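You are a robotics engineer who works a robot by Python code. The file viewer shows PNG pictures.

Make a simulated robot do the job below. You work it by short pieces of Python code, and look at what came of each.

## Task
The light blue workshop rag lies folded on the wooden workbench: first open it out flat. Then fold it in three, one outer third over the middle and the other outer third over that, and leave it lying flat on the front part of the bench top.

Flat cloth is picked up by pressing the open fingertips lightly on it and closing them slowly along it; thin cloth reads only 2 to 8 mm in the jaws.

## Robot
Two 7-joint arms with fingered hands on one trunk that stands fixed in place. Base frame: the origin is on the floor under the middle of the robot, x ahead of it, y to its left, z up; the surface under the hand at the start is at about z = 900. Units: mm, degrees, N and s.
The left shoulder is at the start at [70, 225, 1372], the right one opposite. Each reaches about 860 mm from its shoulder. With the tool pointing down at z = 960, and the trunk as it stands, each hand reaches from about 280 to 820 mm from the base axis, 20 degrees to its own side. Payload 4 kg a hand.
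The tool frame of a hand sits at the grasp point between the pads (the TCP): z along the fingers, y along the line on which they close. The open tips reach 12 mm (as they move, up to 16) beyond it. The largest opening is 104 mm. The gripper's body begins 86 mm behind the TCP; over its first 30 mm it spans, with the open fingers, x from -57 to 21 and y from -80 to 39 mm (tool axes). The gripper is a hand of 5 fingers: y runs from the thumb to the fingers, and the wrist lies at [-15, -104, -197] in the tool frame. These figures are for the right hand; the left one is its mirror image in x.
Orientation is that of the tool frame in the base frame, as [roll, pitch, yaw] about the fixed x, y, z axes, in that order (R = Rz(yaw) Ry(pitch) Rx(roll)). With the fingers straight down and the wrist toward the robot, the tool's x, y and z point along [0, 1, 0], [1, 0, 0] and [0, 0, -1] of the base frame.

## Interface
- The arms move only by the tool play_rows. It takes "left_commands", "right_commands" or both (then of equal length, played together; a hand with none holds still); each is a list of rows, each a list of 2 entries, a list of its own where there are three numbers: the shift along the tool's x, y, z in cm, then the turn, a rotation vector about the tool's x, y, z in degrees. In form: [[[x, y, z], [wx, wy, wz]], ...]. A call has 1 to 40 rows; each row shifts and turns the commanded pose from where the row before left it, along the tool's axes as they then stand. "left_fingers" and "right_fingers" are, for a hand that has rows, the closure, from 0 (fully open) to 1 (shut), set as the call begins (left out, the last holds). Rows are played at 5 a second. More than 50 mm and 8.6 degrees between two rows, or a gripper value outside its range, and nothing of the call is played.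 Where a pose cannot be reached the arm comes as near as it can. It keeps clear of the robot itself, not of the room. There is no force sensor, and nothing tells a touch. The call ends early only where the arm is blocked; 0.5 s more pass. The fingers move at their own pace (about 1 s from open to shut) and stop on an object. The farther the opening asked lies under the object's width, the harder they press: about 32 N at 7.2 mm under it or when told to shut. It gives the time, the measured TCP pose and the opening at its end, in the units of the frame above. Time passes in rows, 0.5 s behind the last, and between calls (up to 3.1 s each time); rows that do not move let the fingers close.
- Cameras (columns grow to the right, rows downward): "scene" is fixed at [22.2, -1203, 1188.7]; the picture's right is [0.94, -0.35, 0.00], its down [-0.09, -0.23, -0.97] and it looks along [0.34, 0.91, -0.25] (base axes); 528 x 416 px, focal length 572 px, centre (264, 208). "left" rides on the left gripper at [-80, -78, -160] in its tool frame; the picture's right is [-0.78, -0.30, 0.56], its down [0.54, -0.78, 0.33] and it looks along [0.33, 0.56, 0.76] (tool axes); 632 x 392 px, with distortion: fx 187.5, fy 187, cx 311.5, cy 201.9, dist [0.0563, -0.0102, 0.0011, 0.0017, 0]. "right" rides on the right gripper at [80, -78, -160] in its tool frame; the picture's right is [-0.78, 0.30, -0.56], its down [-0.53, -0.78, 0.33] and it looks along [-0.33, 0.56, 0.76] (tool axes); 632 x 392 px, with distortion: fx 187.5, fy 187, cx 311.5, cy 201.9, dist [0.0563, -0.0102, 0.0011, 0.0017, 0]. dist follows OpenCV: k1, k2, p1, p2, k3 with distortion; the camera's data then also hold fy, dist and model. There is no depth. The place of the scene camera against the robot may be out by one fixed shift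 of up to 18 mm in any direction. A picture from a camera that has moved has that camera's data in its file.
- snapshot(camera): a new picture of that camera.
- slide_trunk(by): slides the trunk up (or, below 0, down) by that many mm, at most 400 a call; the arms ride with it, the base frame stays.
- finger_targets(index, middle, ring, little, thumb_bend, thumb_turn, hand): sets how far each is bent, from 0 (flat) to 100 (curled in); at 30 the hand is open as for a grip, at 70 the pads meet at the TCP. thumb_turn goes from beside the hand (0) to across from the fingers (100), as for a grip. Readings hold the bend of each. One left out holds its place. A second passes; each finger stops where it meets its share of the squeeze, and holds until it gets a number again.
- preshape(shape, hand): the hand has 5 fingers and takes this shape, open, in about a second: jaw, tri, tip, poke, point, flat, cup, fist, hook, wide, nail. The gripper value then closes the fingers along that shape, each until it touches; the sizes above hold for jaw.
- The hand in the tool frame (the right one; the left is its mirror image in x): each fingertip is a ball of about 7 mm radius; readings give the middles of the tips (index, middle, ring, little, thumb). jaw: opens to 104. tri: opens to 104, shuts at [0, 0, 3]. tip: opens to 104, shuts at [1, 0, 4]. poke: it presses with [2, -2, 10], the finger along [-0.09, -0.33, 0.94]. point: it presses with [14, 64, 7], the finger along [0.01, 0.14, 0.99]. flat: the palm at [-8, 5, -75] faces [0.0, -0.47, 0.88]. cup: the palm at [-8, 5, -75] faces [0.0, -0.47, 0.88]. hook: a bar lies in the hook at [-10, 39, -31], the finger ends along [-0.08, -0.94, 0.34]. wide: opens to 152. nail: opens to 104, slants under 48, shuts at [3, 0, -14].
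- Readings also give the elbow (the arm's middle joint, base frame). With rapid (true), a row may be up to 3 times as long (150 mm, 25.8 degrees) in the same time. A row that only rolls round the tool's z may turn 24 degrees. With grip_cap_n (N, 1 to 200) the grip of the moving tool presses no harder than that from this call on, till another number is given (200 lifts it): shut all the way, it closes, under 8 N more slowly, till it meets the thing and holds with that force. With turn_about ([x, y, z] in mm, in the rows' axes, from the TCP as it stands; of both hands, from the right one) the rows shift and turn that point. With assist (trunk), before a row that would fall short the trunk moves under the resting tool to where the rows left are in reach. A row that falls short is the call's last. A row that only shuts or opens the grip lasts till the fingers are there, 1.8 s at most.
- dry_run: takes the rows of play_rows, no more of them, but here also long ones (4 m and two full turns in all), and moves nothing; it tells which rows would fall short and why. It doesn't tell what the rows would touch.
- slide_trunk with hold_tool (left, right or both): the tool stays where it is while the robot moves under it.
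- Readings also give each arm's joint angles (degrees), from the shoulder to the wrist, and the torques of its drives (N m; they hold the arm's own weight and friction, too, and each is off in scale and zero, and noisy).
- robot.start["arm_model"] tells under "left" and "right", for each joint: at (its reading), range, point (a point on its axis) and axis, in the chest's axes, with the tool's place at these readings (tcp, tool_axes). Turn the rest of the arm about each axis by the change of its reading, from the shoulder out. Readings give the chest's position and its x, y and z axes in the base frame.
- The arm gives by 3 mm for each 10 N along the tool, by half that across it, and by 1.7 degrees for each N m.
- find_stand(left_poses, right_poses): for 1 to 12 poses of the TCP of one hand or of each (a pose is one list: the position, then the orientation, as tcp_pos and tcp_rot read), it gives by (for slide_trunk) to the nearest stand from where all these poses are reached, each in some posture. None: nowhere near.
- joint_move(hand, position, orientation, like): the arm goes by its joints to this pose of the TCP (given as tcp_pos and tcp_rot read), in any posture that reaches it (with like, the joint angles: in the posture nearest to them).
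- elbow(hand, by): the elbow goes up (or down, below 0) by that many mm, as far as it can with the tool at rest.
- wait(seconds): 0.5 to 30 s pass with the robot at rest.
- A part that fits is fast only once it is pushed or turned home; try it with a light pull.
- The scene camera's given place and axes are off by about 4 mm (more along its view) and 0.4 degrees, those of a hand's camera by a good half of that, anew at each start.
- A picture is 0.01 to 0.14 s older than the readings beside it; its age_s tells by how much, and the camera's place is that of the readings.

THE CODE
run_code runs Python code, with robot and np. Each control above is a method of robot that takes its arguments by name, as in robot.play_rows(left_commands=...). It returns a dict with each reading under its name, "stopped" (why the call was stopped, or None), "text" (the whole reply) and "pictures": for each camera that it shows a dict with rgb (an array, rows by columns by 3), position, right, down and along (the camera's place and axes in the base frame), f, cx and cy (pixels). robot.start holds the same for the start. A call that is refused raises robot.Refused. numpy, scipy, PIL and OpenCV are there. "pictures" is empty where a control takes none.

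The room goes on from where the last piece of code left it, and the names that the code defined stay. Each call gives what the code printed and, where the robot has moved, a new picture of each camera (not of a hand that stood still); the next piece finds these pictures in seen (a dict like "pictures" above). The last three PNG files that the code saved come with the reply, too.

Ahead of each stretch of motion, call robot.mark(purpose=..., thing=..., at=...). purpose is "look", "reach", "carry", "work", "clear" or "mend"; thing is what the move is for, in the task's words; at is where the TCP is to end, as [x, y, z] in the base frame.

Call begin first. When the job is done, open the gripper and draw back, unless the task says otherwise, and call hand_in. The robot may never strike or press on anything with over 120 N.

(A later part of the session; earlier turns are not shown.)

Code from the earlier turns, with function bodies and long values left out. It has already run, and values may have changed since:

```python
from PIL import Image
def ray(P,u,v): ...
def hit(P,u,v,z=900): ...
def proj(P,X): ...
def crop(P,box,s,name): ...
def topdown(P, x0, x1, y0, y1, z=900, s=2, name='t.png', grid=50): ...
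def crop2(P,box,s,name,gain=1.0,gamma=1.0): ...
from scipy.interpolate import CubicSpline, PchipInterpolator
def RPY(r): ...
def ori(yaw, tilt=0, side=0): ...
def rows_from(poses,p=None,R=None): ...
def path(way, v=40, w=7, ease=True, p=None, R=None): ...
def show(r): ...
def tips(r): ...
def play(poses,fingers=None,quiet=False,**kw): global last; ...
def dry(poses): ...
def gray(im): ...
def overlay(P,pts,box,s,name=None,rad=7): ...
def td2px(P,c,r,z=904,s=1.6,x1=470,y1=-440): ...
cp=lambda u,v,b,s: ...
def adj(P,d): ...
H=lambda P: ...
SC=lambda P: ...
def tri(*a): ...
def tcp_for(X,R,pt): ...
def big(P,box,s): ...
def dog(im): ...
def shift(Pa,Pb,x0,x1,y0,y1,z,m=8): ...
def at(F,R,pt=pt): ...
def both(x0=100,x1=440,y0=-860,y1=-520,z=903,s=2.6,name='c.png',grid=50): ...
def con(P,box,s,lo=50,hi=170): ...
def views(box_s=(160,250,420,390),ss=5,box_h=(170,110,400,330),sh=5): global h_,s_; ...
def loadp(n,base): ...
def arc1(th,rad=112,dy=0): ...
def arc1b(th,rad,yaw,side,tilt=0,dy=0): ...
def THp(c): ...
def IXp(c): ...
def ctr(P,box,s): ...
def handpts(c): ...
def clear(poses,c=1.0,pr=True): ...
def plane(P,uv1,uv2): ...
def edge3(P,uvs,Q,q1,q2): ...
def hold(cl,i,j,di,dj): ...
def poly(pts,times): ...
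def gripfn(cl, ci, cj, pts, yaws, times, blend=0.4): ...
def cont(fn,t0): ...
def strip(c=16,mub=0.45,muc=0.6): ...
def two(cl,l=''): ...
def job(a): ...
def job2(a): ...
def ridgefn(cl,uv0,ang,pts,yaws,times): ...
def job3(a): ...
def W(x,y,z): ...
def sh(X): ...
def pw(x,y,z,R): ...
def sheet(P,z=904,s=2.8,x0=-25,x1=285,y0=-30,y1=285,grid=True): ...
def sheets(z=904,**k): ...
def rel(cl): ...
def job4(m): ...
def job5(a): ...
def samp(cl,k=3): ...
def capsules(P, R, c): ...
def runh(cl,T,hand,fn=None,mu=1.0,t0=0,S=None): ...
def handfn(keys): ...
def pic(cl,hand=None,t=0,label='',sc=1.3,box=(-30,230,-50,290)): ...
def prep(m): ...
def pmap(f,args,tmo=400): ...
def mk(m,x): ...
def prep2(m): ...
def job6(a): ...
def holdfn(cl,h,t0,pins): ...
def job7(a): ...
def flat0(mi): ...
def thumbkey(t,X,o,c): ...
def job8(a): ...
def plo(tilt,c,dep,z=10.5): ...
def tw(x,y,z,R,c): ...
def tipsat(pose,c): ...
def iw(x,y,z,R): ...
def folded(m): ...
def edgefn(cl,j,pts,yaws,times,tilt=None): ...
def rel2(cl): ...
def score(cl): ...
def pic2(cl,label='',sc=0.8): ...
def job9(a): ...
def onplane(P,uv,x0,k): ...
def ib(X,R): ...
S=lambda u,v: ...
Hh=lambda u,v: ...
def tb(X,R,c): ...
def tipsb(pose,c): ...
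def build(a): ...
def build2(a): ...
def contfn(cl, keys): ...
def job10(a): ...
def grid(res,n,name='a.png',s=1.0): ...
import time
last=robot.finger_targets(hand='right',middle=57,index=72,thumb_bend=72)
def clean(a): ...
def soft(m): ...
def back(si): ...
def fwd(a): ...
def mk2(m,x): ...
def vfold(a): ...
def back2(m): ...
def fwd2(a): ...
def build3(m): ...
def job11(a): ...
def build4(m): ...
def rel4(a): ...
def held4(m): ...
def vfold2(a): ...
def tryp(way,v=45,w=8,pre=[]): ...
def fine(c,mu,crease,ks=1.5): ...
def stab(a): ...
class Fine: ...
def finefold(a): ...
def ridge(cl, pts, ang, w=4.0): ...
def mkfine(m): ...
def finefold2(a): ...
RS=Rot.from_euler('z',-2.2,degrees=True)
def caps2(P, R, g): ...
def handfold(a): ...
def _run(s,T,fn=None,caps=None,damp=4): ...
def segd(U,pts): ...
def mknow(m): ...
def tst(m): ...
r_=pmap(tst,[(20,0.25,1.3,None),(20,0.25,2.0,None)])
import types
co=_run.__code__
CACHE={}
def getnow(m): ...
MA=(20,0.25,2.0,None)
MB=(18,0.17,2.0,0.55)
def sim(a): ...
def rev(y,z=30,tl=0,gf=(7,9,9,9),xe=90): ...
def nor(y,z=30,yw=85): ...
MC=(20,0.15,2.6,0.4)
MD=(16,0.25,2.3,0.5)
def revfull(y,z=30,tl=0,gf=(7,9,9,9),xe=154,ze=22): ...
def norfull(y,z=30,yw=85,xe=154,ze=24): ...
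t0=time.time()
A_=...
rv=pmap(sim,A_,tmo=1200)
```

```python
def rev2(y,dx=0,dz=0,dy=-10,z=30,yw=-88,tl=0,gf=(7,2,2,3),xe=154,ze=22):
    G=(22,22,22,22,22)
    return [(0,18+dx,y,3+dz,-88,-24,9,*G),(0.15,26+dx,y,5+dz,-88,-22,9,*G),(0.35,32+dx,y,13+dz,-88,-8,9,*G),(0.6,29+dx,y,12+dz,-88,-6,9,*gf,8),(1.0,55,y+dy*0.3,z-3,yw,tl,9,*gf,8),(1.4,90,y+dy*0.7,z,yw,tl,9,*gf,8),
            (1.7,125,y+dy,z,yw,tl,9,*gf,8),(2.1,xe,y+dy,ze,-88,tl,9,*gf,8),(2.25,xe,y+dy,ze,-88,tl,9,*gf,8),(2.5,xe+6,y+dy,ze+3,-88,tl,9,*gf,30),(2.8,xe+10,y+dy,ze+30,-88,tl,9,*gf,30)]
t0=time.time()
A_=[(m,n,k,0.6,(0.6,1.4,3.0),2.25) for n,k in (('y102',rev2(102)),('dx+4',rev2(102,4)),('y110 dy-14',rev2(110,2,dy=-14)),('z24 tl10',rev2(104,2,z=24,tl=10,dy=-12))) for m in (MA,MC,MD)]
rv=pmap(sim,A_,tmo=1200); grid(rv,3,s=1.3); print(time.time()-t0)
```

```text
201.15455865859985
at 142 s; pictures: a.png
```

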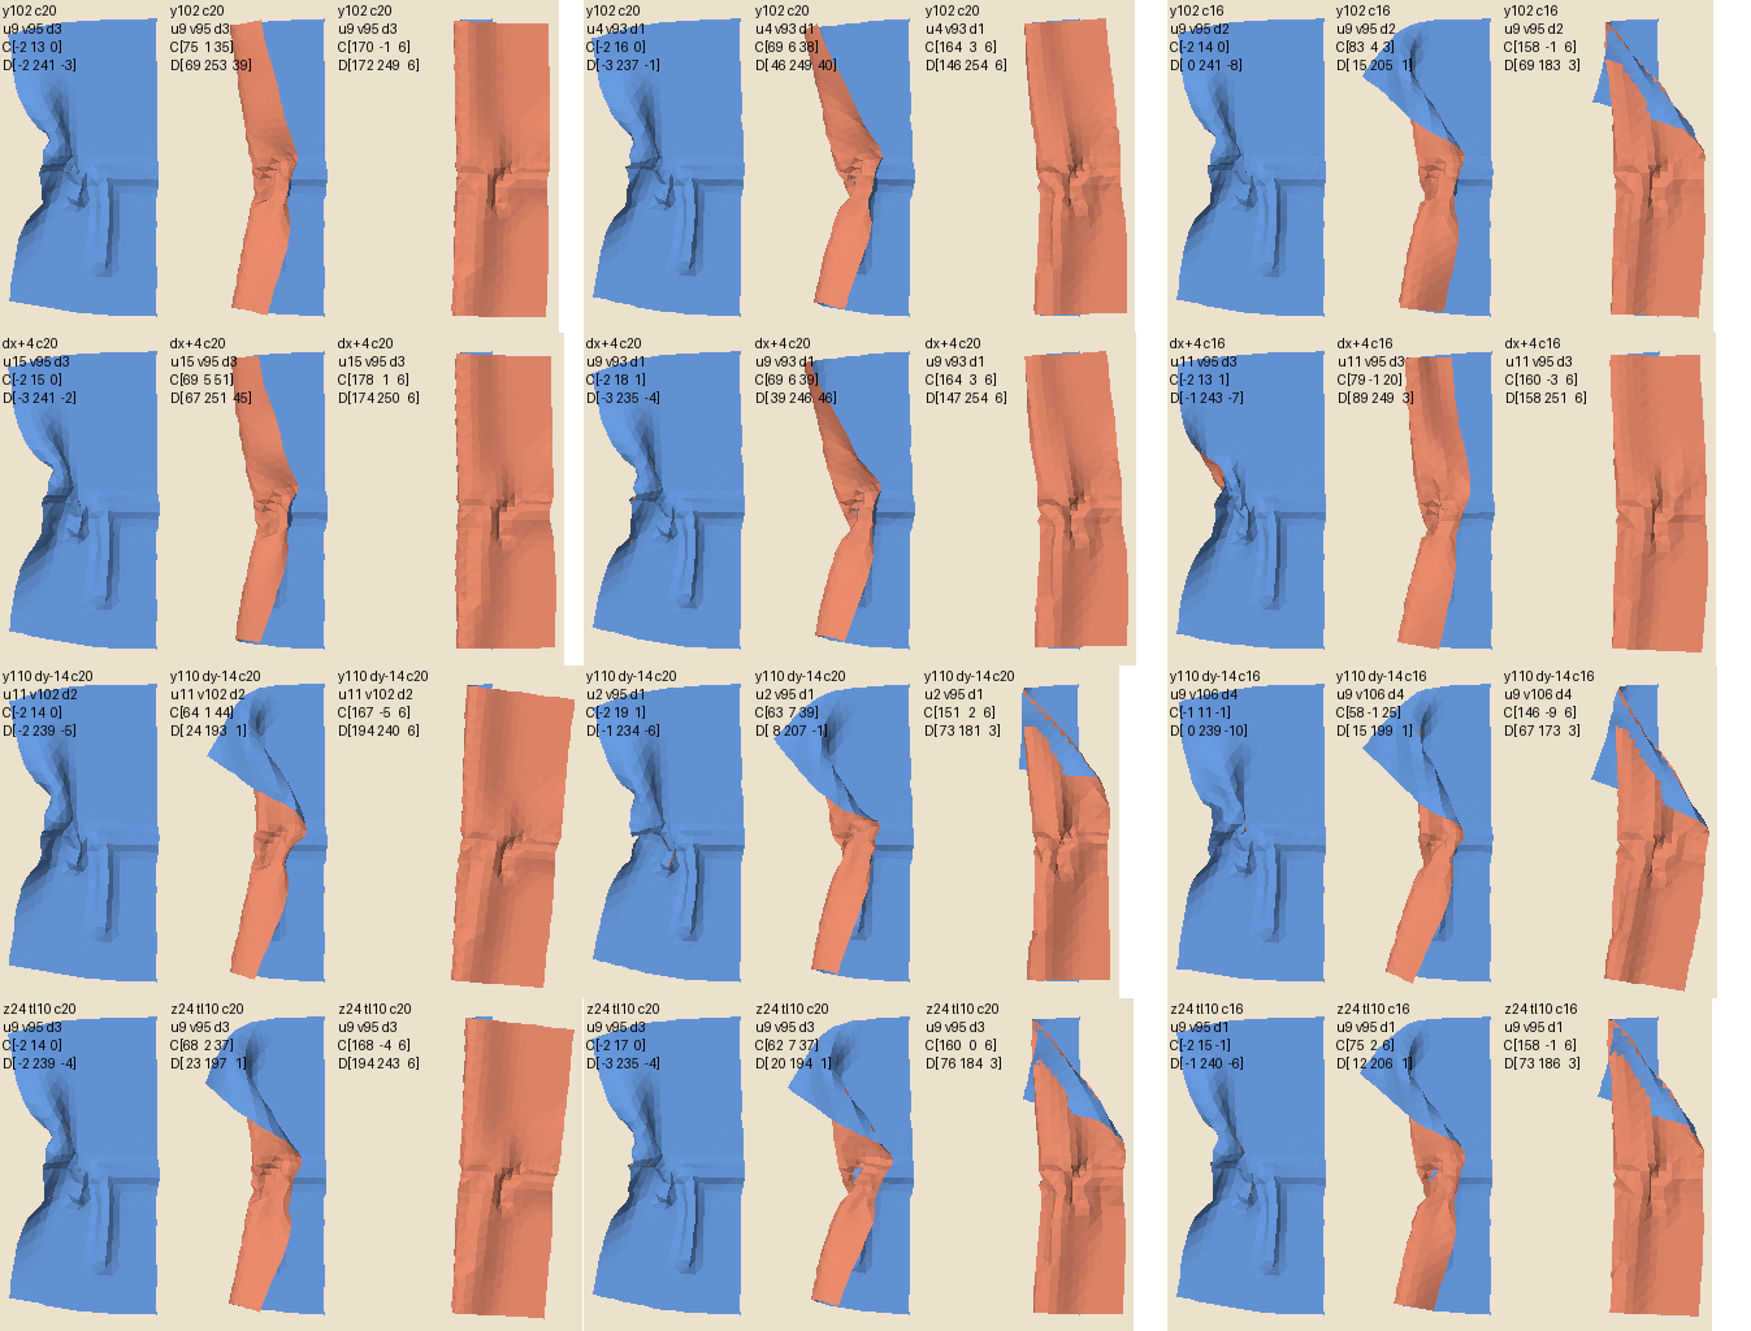

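```python
def rev3(y,dx=0,dz=0,gf=(7,10,12,30),g0=(22,22,22,30,22),z=30,yw=-88,dy=0,sd=9,tl=0):
    return [(0,18+dx,y,3+dz,-88,-24,sd,*g0),(0.15,26+dx,y,5+dz,-88,-22,sd,*g0),(0.35,32+dx,y,13+dz,-88,-8,sd,*g0),(0.6,29+dx,y,12+dz,-88,-6,sd,*gf,8),(1.0,55,y+dy*0.3,z-3,yw,tl,sd,*gf,8),(1.5,100,y+dy,z,yw,tl,sd,*gf,8)]
def rev1(y,dx=0,dz=0,z=30,gf=(7,9,9,9)):
    k=np.array(rev(y,z,0,gf,100),float); k[:4,1]+=dx; k[:4,3]+=dz; k[-1,0]=1.5; return k.tolist()
def nor1(y,dx=0,dz=0,z=30):
    k=np.array(nor(y,z),float); k[:4,1]+=dx; k[:4,3]+=dz; k[-1,0]=1.5; k[-1,1]=100; return k.tolist()
VAR=[(MC,-2,0,0),(MC,3,2,5),(MD,-2,2,5),(MD,3,0,-4),(MA,0,0,0),(MB,2,-1,-4)]
DES={'D1':lambda y,dx,dz:rev1(98+y,dx,dz),'D2':lambda y,dx,dz:rev3(98+y,dx+1,dz),'D3':lambda y,dx,dz:rev3(98+y,dx+1,dz,gf=(7,10,12,12),g0=(22,)*5,sd=16),
     'D4':lambda y,dx,dz:rev3(86+y,dx+1,dz,gf=(7,10,12,12),g0=(22,)*5,sd=12),'N':lambda y,dx,dz:nor1(95+y,dx,dz),'N80':lambda y,dx,dz:nor1(80+y,dx,dz)}
t0=time.time()
A_=[(m,n,fd(y,dx,dz),0.6,(1.7,),None) for n,fd in DES.items() for m,dx,dz,y in VAR]
rv=pmap(sim,A_,tmo=1200); grid(rv,12,s=1.2); print(time.time()-t0)
```

```text
359.4047808647156
at 142 s; pictures: a.png
```

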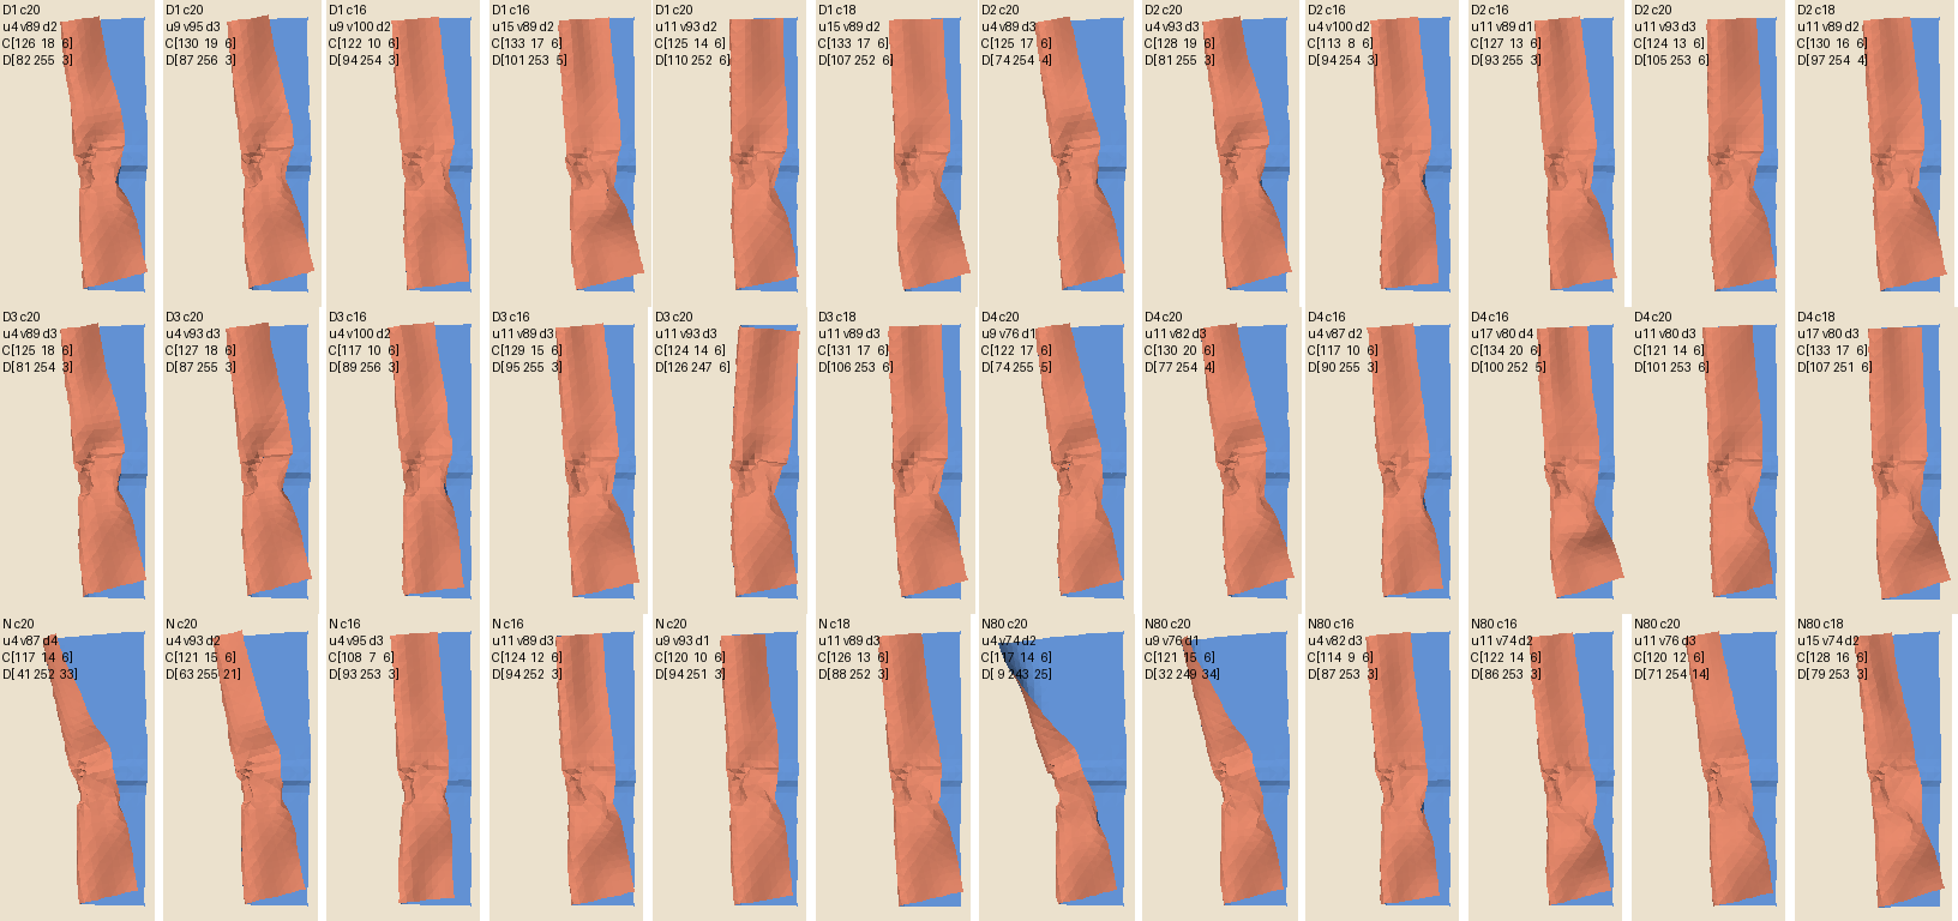

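```python
FT=np.array(last['right_fingertips']); print(FT)
def tp_(pose,ft=None): p,R=pose; return np.round([sh(p+R.apply(q)) for q in (FT if ft is None else ft)],1)
RA=ori(-88,-24,13); RB=ori(-88,-21,13); RC=ori(-88,-7,12)
for P in (pw(16,94,5,RA),pw(27,94,6,RB),pw(33,94,16,RC)): print(tp_(P).tolist())
pI=path([pw(26,62,62,ori(5,-8,-6)),pw(14,90,48,ori(-62,-20,8)),pw(13,94,26,ori(-84,-24,12)),pw(16,94,5,RA)],v=22,w=8.2)
d=robot.dry_run(right_commands=rows_from(pI)); print(len(pI),d['text'][:80]); clear(pI,0.7)
for q in pI[::2]+pI[-1:]: t=tp_(q); print(t[0],t[2],t[4])
```

```text
[[  5.9  23.6   4. ]
 [-11.   22.3   4.1]
 [-28.5  22.9   0.1]
 [-43.5  25.3 -11.6]
 [ -0.4 -24.1   2.7]]
[[-5.6, 91.1, -4.4], [-2.8, 107.6, -7.5], [-3.3, 125.5, -7.8], [-8.7, 142.8, -1.4], [38.0, 97.4, 14.8]]
[[4.9, 91.1, -2.3], [7.6, 107.6, -5.5], [7.1, 125.5, -5.7], [2.0, 142.8, 0.9], [49.5, 97.4, 14.7]]
[[9.6, 91.1, 13.2], [11.3, 107.6, 9.8], [10.8, 125.6, 10.0], [7.4, 142.7, 18.0], [56.9, 97.4, 19.0]]
22 every row is in reach
right fingertips at the last pose, as now bent (base frame
{}
[53.7 32.3 51.8] [35.3  5.9 64.6] [10.9 54.  54.9]
[48.9 32.3 55.5] [24.2 10.6 66.6] [12.6 63.7 59.2]
[42.3 33.6 57.8] [12.4 18.7 67.2] [15.5 73.3 62.9]
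[34.6 36.5 58.3] [ 1.6 29.6 66.4] [19.3 81.5 65.5]
[26.4 41.2 57.8] [-7.6 43.  64.2] [23.2 88.4 66.5]
[17.5 48.3 56.1] [-15.2  59.1  60.2] [26.2 94.7 65.6]
[ 8.6 57.3 52.6] [-20.3  76.3  54.6] [28.5 99.7 63.7]
[ 1.  67.1 47.4] [-21.9  93.1  47.8] [ 30.4 102.8  60.8]
[-4.2 76.6 40.8] [-19.5 107.7  40.2] [ 32.5 103.1  57.1]
[-7.1 85.  29.9] [-13.5 119.   27.9] [ 34.3 101.4  47.9]
[-7.3 90.5  6.5] [ -6.2 125.    3.4] [36.1 98.2 25.8]
[-5.6 91.1 -4.4] [ -3.3 125.5  -7.8] [38.  97.4 14.8]
at 142 s; pictures: scene
```

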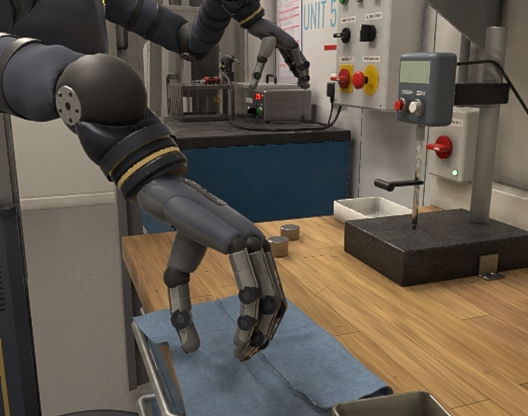

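```python
RA=ori(-88,-28,12)
pI=path([pw(26,62,60,ori(5,-9,-6)),pw(14,90,44,ori(-62,-22,8)),pw(13,94,24,ori(-84,-27,11)),pw(16,94,4,RA)],v=22,w=8.2)
d=robot.dry_run(right_commands=rows_from(pI)); assert 'every row is in reach' in d['text']; print(len(pI),tp_(pI[-1]).tolist()); clear(pI,0.7)
robot.mark(purpose="reach", thing="light blue workshop rag", at=[float(v) for v in pI[-1][0]])
play(pI); print(np.round([sh(t) for t in tips(last)],1))
views(box_s=(125,290,305,416),ss=8,box_h=(150,100,470,380),sh=4)
sheets(904)
```

```text
22 [[-4.9, 91.1, -7.0], [-2.0, 107.6, -9.6], [-2.6, 125.6, -9.6], [-8.6, 142.7, -3.4], [37.3, 97.4, 15.4]]
{}
t 146.4 stopped None tcp [107.6, -739.2, 907.5] [-151.5, -10.4, -93.9] w 32.3 cmd [ 107.9 -740.3  908.5]
  joints [-11.3, 26.2, 74.1, 78.0, 6.4, -93.3, 111.6] elbow [17.2, -387.6, 1088.2] chest [-0.1, -1.8, 1372.5]
  torq [-0.54, 14.85, 1.96, 6.08, -0.32, 0.01, -0.17] bend [58.0, 58.0, 58.0, 58.0, 57.0, 100.0]
  tips(base) [[88.2, -746.4, 894.0], [90.6, -729.8, 891.5], [89.3, -711.9, 891.5], [82.8, -695.0, 897.8], [130.2, -738.7, 916.4]]
[[ -5.2  92.4  -8. ]
 [ -2.3 108.9 -10.5]
 [ -2.8 126.8 -10.5]
 [ -8.7 144.   -4.2]
 [ 37.   98.5  14.4]]
at 146 s; pictures: scene, right, a.png, b.png, c.png
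```

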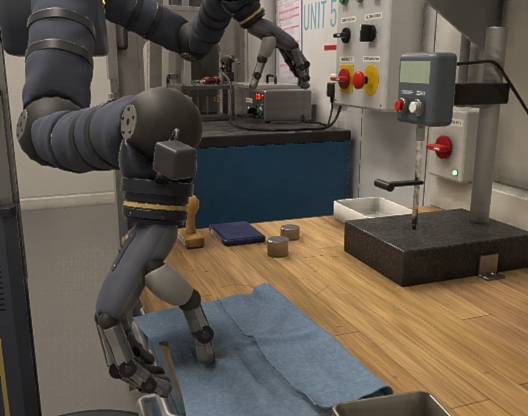

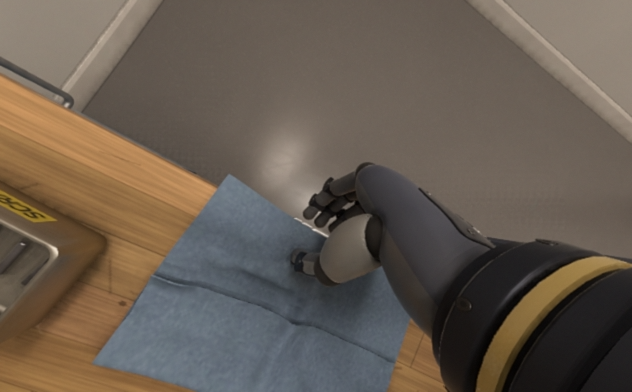

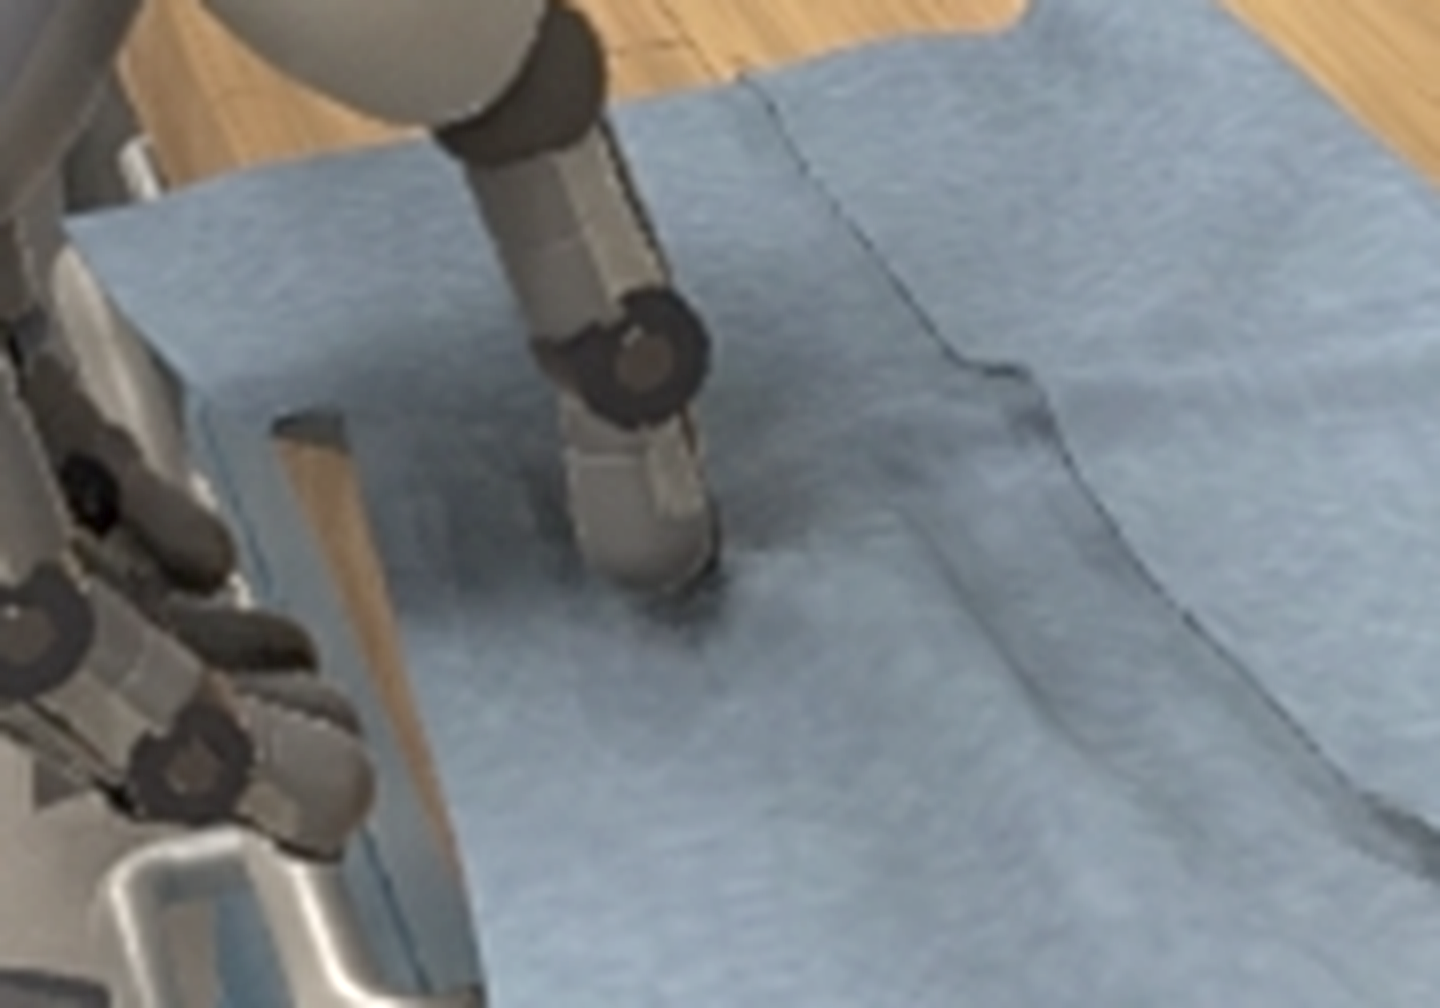

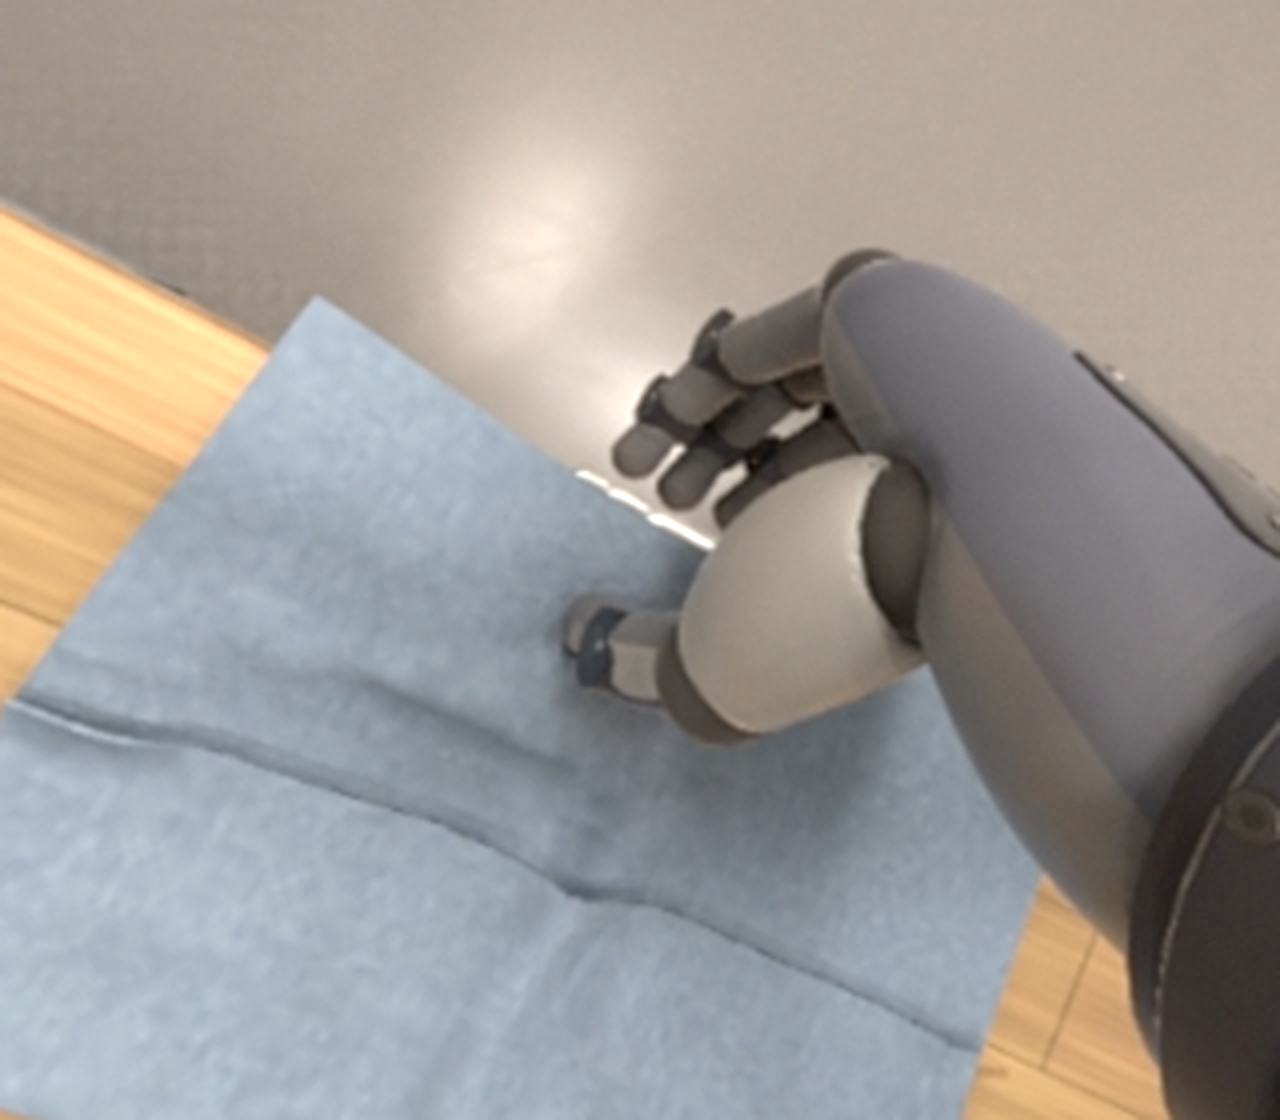

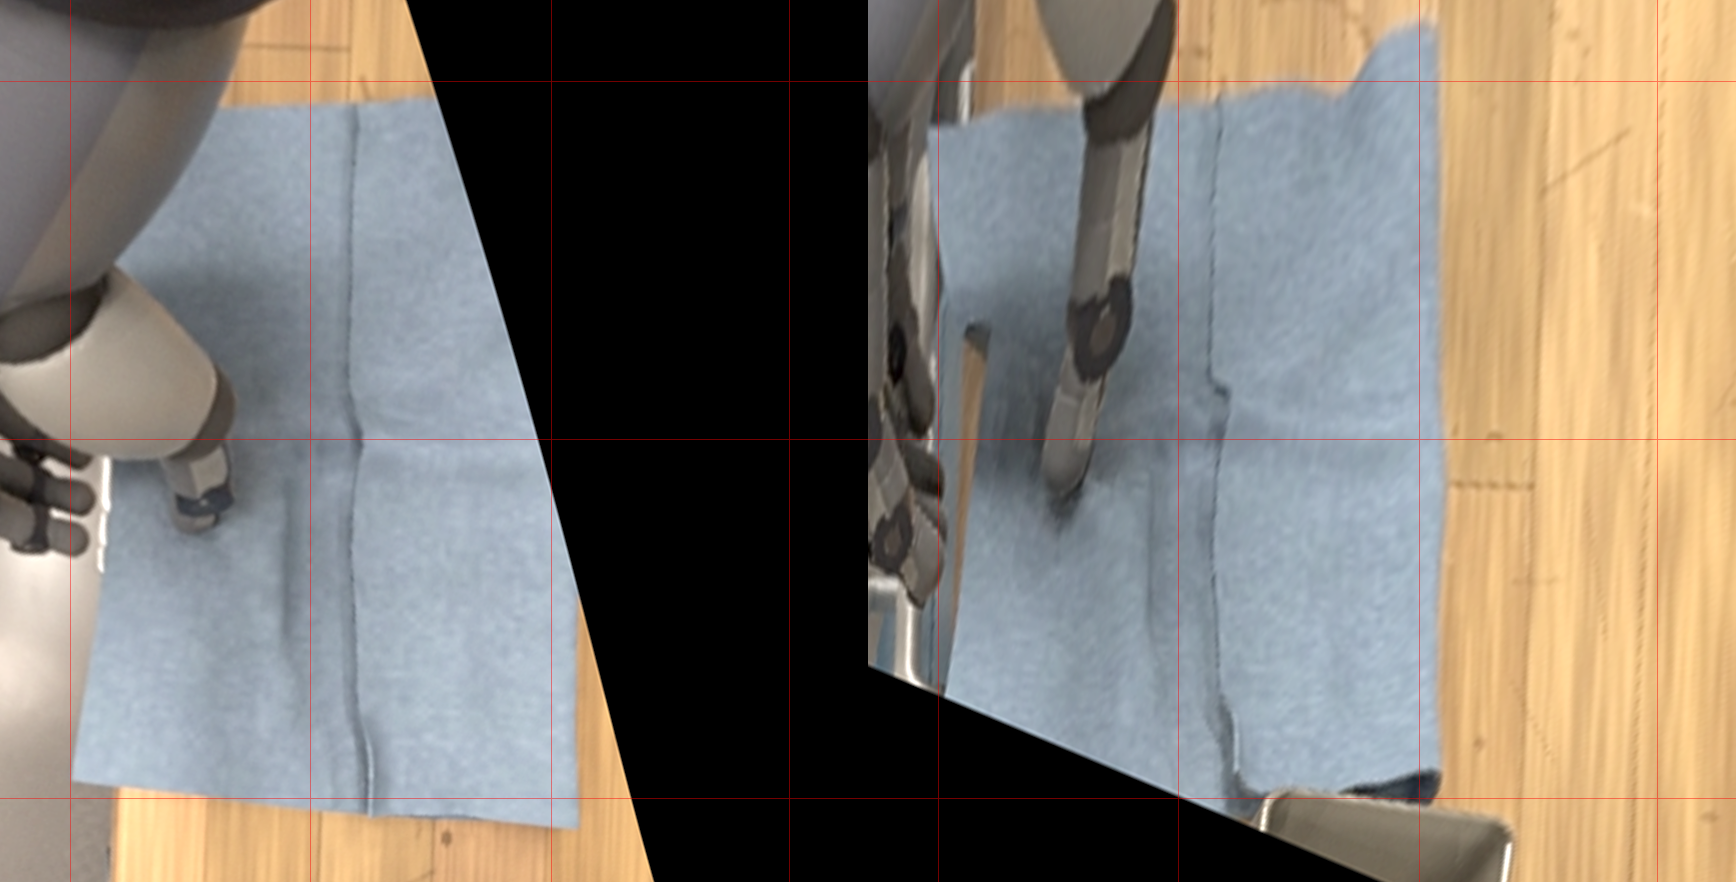

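```python
T_=tips(last)
a=overlay(h_,T_,(270,185,350,285),10); b=overlay(s_,T_,(125,330,225,416),11)
Image.fromarray(a).save('a.png'); Image.fromarray(b).save('b.png')
for q in [(318,296),(450,388),(575,470),(640,512),(712,550)]: print(sh(hit(h_,*cp(*q,(150,100),4),z=904)).round(1))
for q in [(5,208),(130,280),(268,352)]: print('bench',hit(h_,*cp(*q,(150,100),4),z=901.5).round(1),sh(hit(h_,*cp(*q,(150,100),4),z=901.5)).round(1))
print(sh(h_['position']))
```

```text
[0.5 6.9 2. ]
[ 6.2 43.4  2. ]
[10.8 80.   2. ]
[ 13.2 100.    2. ]
[ 13.8 121.8   2. ]
bench [ 112.7 -895.1  901.5] [ 13.5 -57.1  -0.5]
bench [ 114.1 -867.4  901.5] [ 16.  -29.6  -0.5]
bench [ 114.3 -835.1  901.5] [17.4  2.7 -0.5]
[  8.6  56.7 192.3]
at 146 s; pictures: a.png, b.png
```

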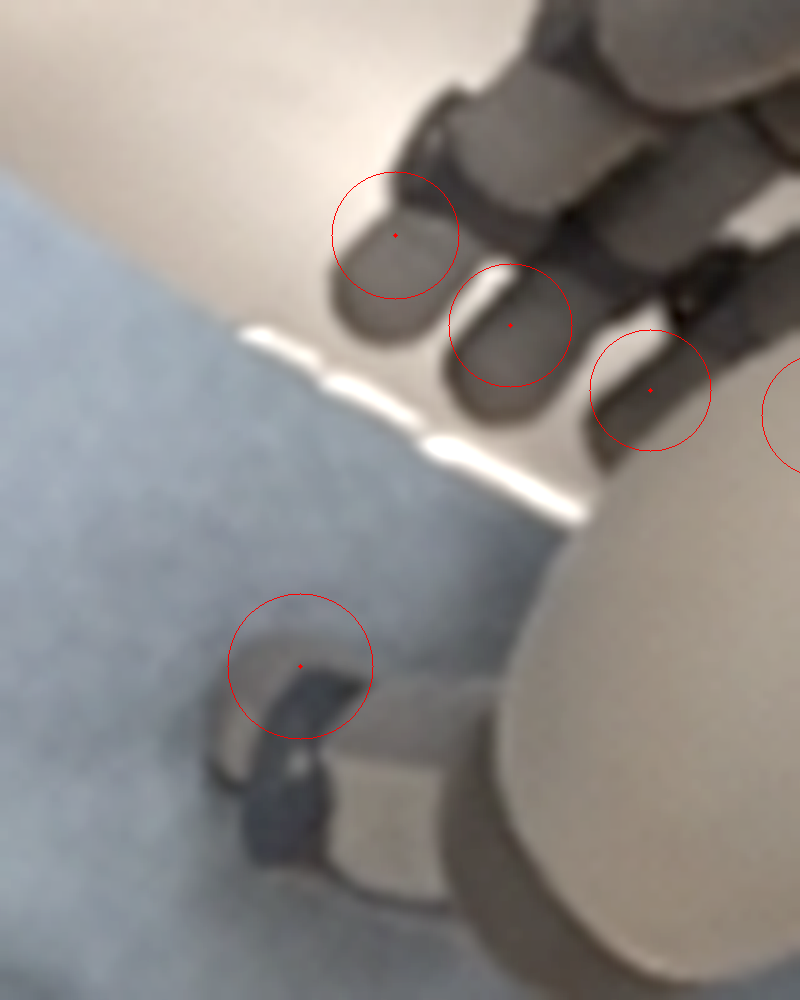

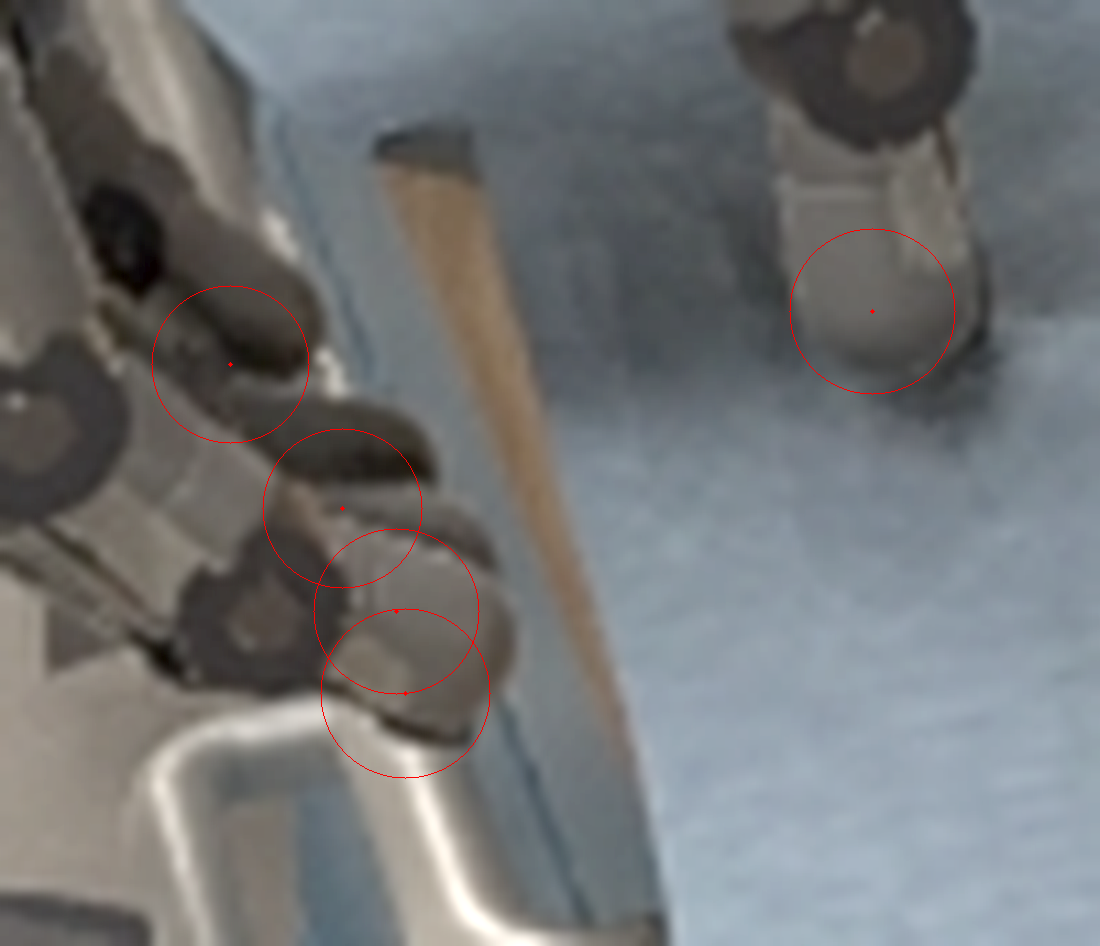

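```python
def fw(x,y,z,R,k=0,ft=None): ft=FT if ft is None else ft; return (W(x,y,z)-R.apply(ft[k]),R)
way=[fw(2,91,-9.5,ori(-84,-30,11)),fw(7.3,91,-7,ori(-82,-28,11)),fw(8.2,91,1,ori(-82,-20,11)),fw(10.5,91,8,ori(-84,-13,11)),fw(14.5,91,12,ori(-87,-8,11))]
pJ=path(way,v=7,w=5)
for q in pJ: t=tp_(q); print(t[0],t[1],t[2],t[4])
d=robot.dry_run(right_commands=rows_from(pJ)); assert 'every row is in reach' in d['text']
robot.mark(purpose="reach", thing="light blue workshop rag", at=[float(v) for v in pJ[-1][0]])
play(pJ); print(np.round([sh(t) for t in tips(last)],1))
views(box_s=(125,290,305,416),ss=8,box_h=(210,130,420,340),sh=6)
```

```text
[-2.2 91.1 -8.5] [  0.2 107.7 -10.9] [ -0.9 125.6 -10.9] [39.5 98.6 14.5]
[ 3.3 91.  -9.2] [  4.9 107.8 -11.4] [  2.7 125.6 -11.2] [ 44.2 100.5  14.4]
[ 7.6 91.  -5.7] [  8.6 107.8  -8.1] [  6.  125.5  -7.9] [ 49.4 101.7  15.7]
[ 7.9 91.  -1.1] [  8.7 107.8  -3.7] [  6.1 125.6  -3.3] [ 51.3 101.9  16.9]
[ 8.8 91.1  3.6] [  9.5 107.8   0.8] [  7.2 125.6   1.2] [ 53.5 101.5  18. ]
[10.4 91.   7.9] [ 11.3 107.7   5. ] [  9.4 125.5   5.4] [ 56.3 100.5  18.8]
[12.8 91.1 10.7] [ 14.1 107.7   7.7] [ 12.9 125.6   8.2] [59.6 99.  18.9]
[14.5 91.  12. ] [ 16.  107.6   8.9] [ 15.1 125.5   9.4] [61.6 98.1 18.7]
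t 148.3 stopped None tcp [131.8, -738.1, 920.8] [-171.8, -11.0, -88.6] w 32.3 cmd [ 130.6 -739.3  920.1]
  joints [-8.0, 32.5, 57.5, 73.7, -6.8, -102.5, 119.0] elbow [45.6, -417.0, 1107.0] chest [0.8, -0.2, 1372.3]
  torq [0.9, 15.67, 2.5, 5.65, -0.57, -0.06, -0.24] bend [58.0, 58.0, 58.0, 58.0, 57.0, 100.0]
  tips(base) [[109.2, -745.8, 914.7], [110.1, -729.2, 911.6], [108.5, -711.3, 912.1], [104.0, -694.6, 920.2], [156.0, -737.0, 921.5]]
[[ 15.7  92.1  12.7]
 [ 17.3 108.7   9.6]
 [ 16.4 126.6  10.1]
 [ 12.6 143.6  18.2]
 [ 62.9  99.2  19.5]]
at 148 s; pictures: scene, right, a.png, b.png
```

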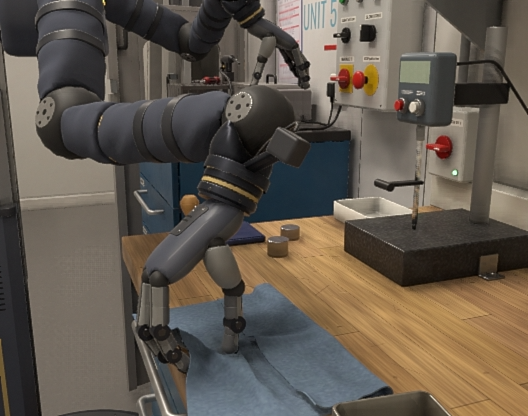

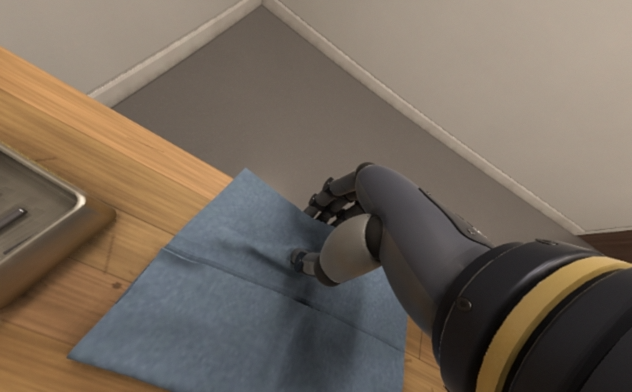

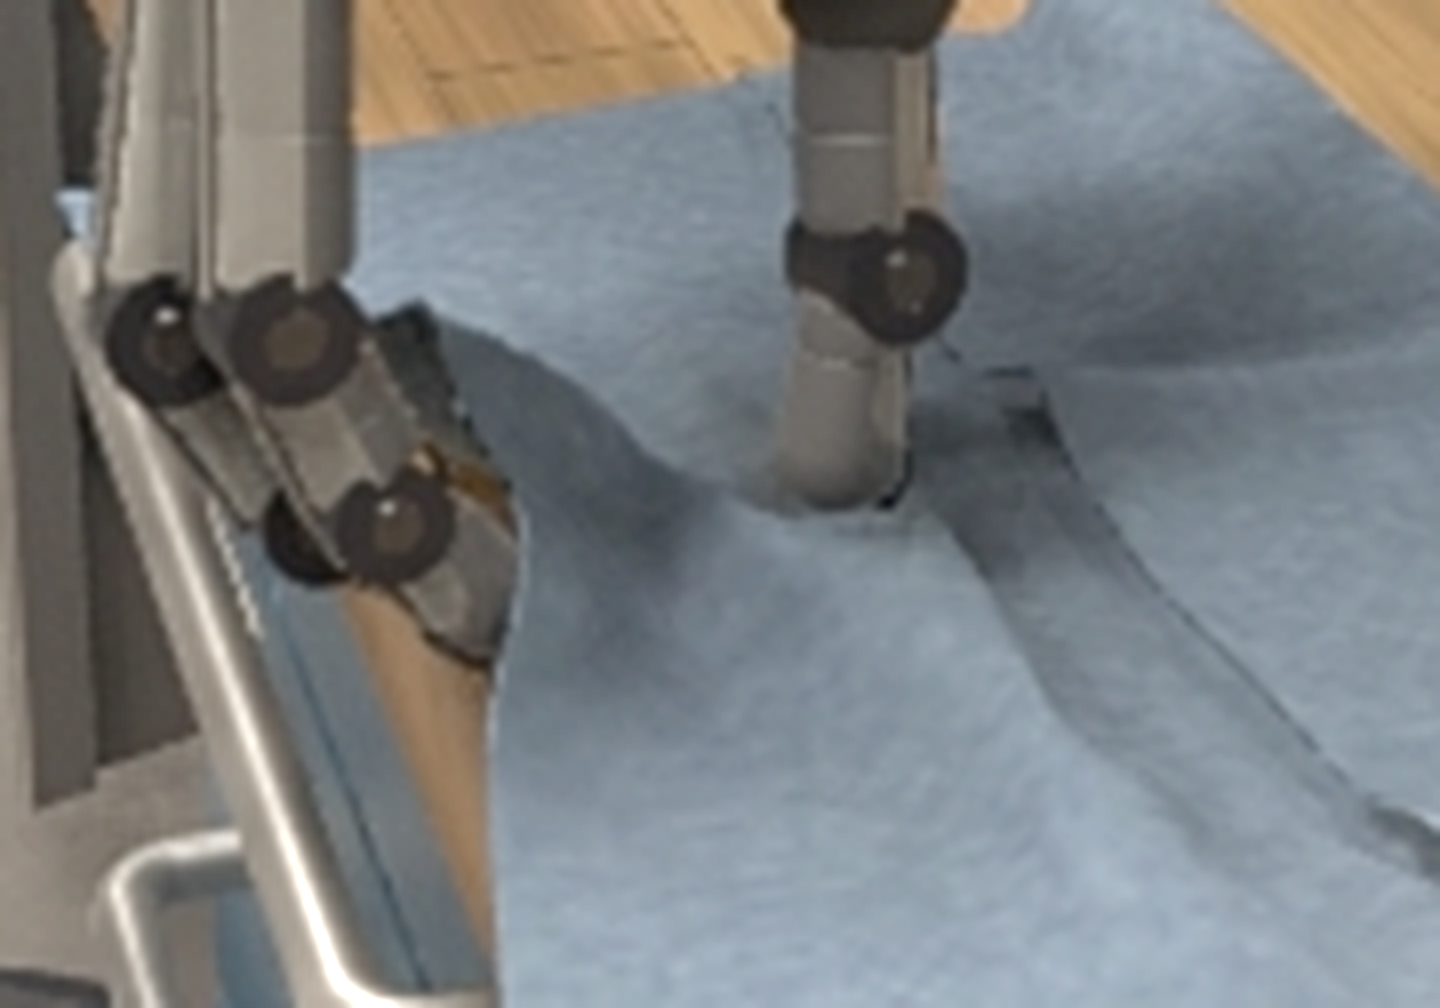

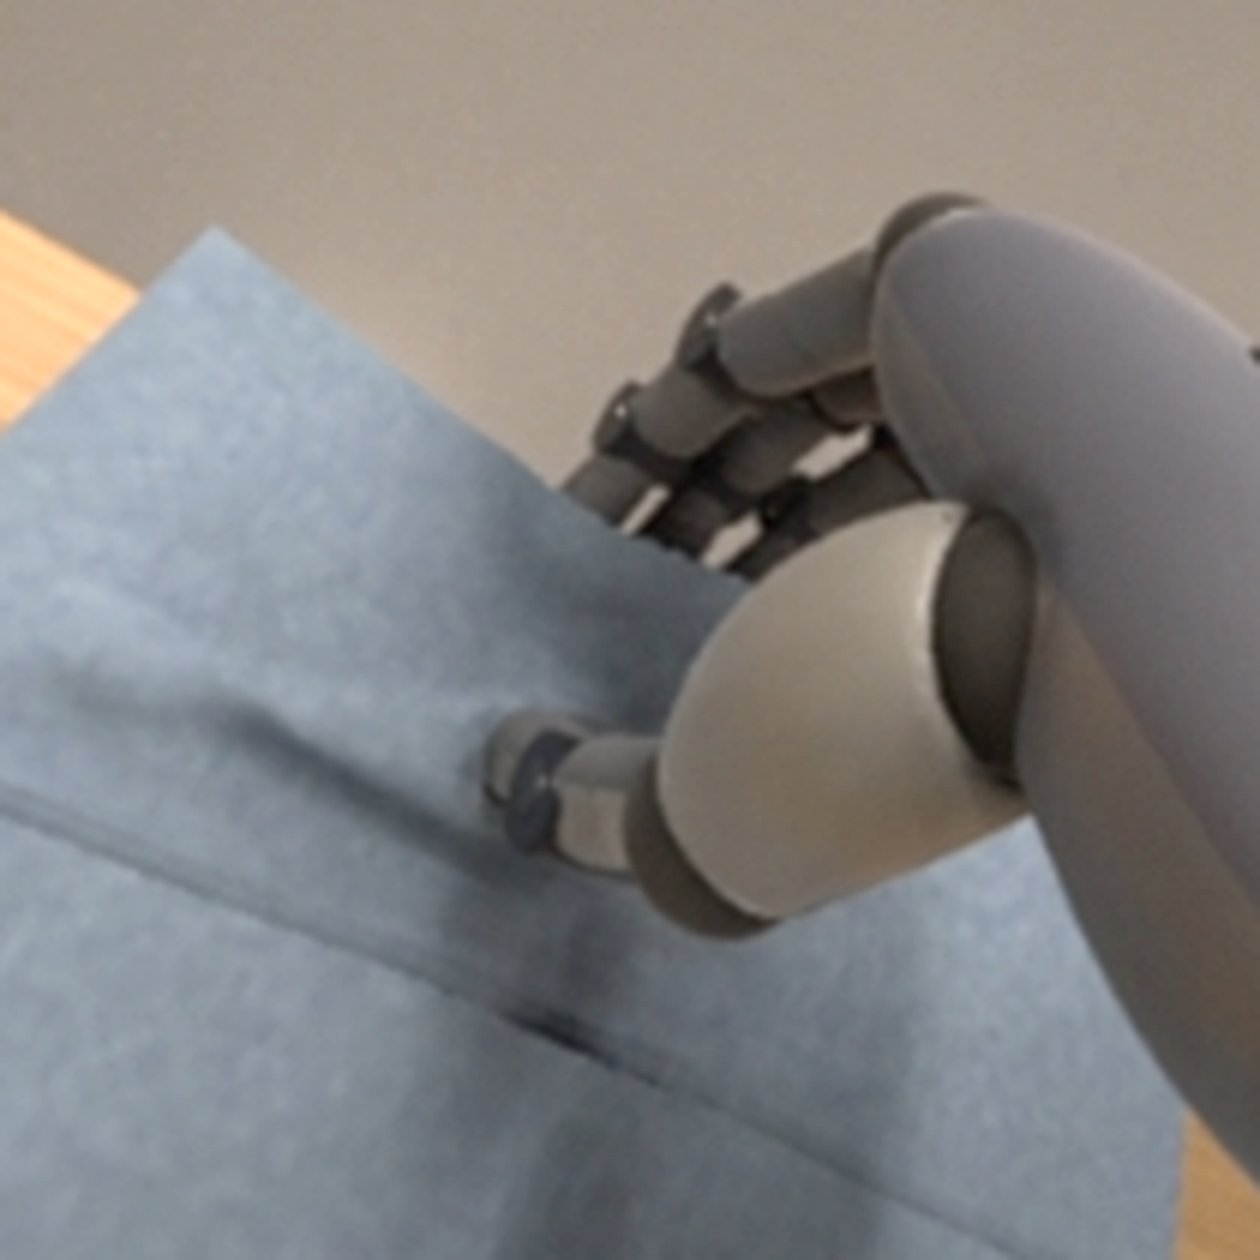

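```python
RC=ori(-88,-3,11)
pK=path([pw(31,93,12.5,RC)],v=4,w=3,ease=False); print(len(pK))
robot.mark(purpose="reach", thing="light blue workshop rag", at=[float(v) for v in pK[-1][0]])
play(pK,fingers=0.87,quiet=True); print(np.round([sh(t) for t in tips(last)],1).tolist())
views(box_s=(135,290,315,416),ss=8,box_h=(210,130,420,340),sh=6)
```

```text
2
[[17.8, 92.6, 12.3], [18.3, 110.7, 8.0], [18.6, 127.0, 9.9], [14.2, 143.4, 17.3], [47.6, 98.2, 13.5]]
at 150 s; pictures: scene, right, a.png, b.png
```

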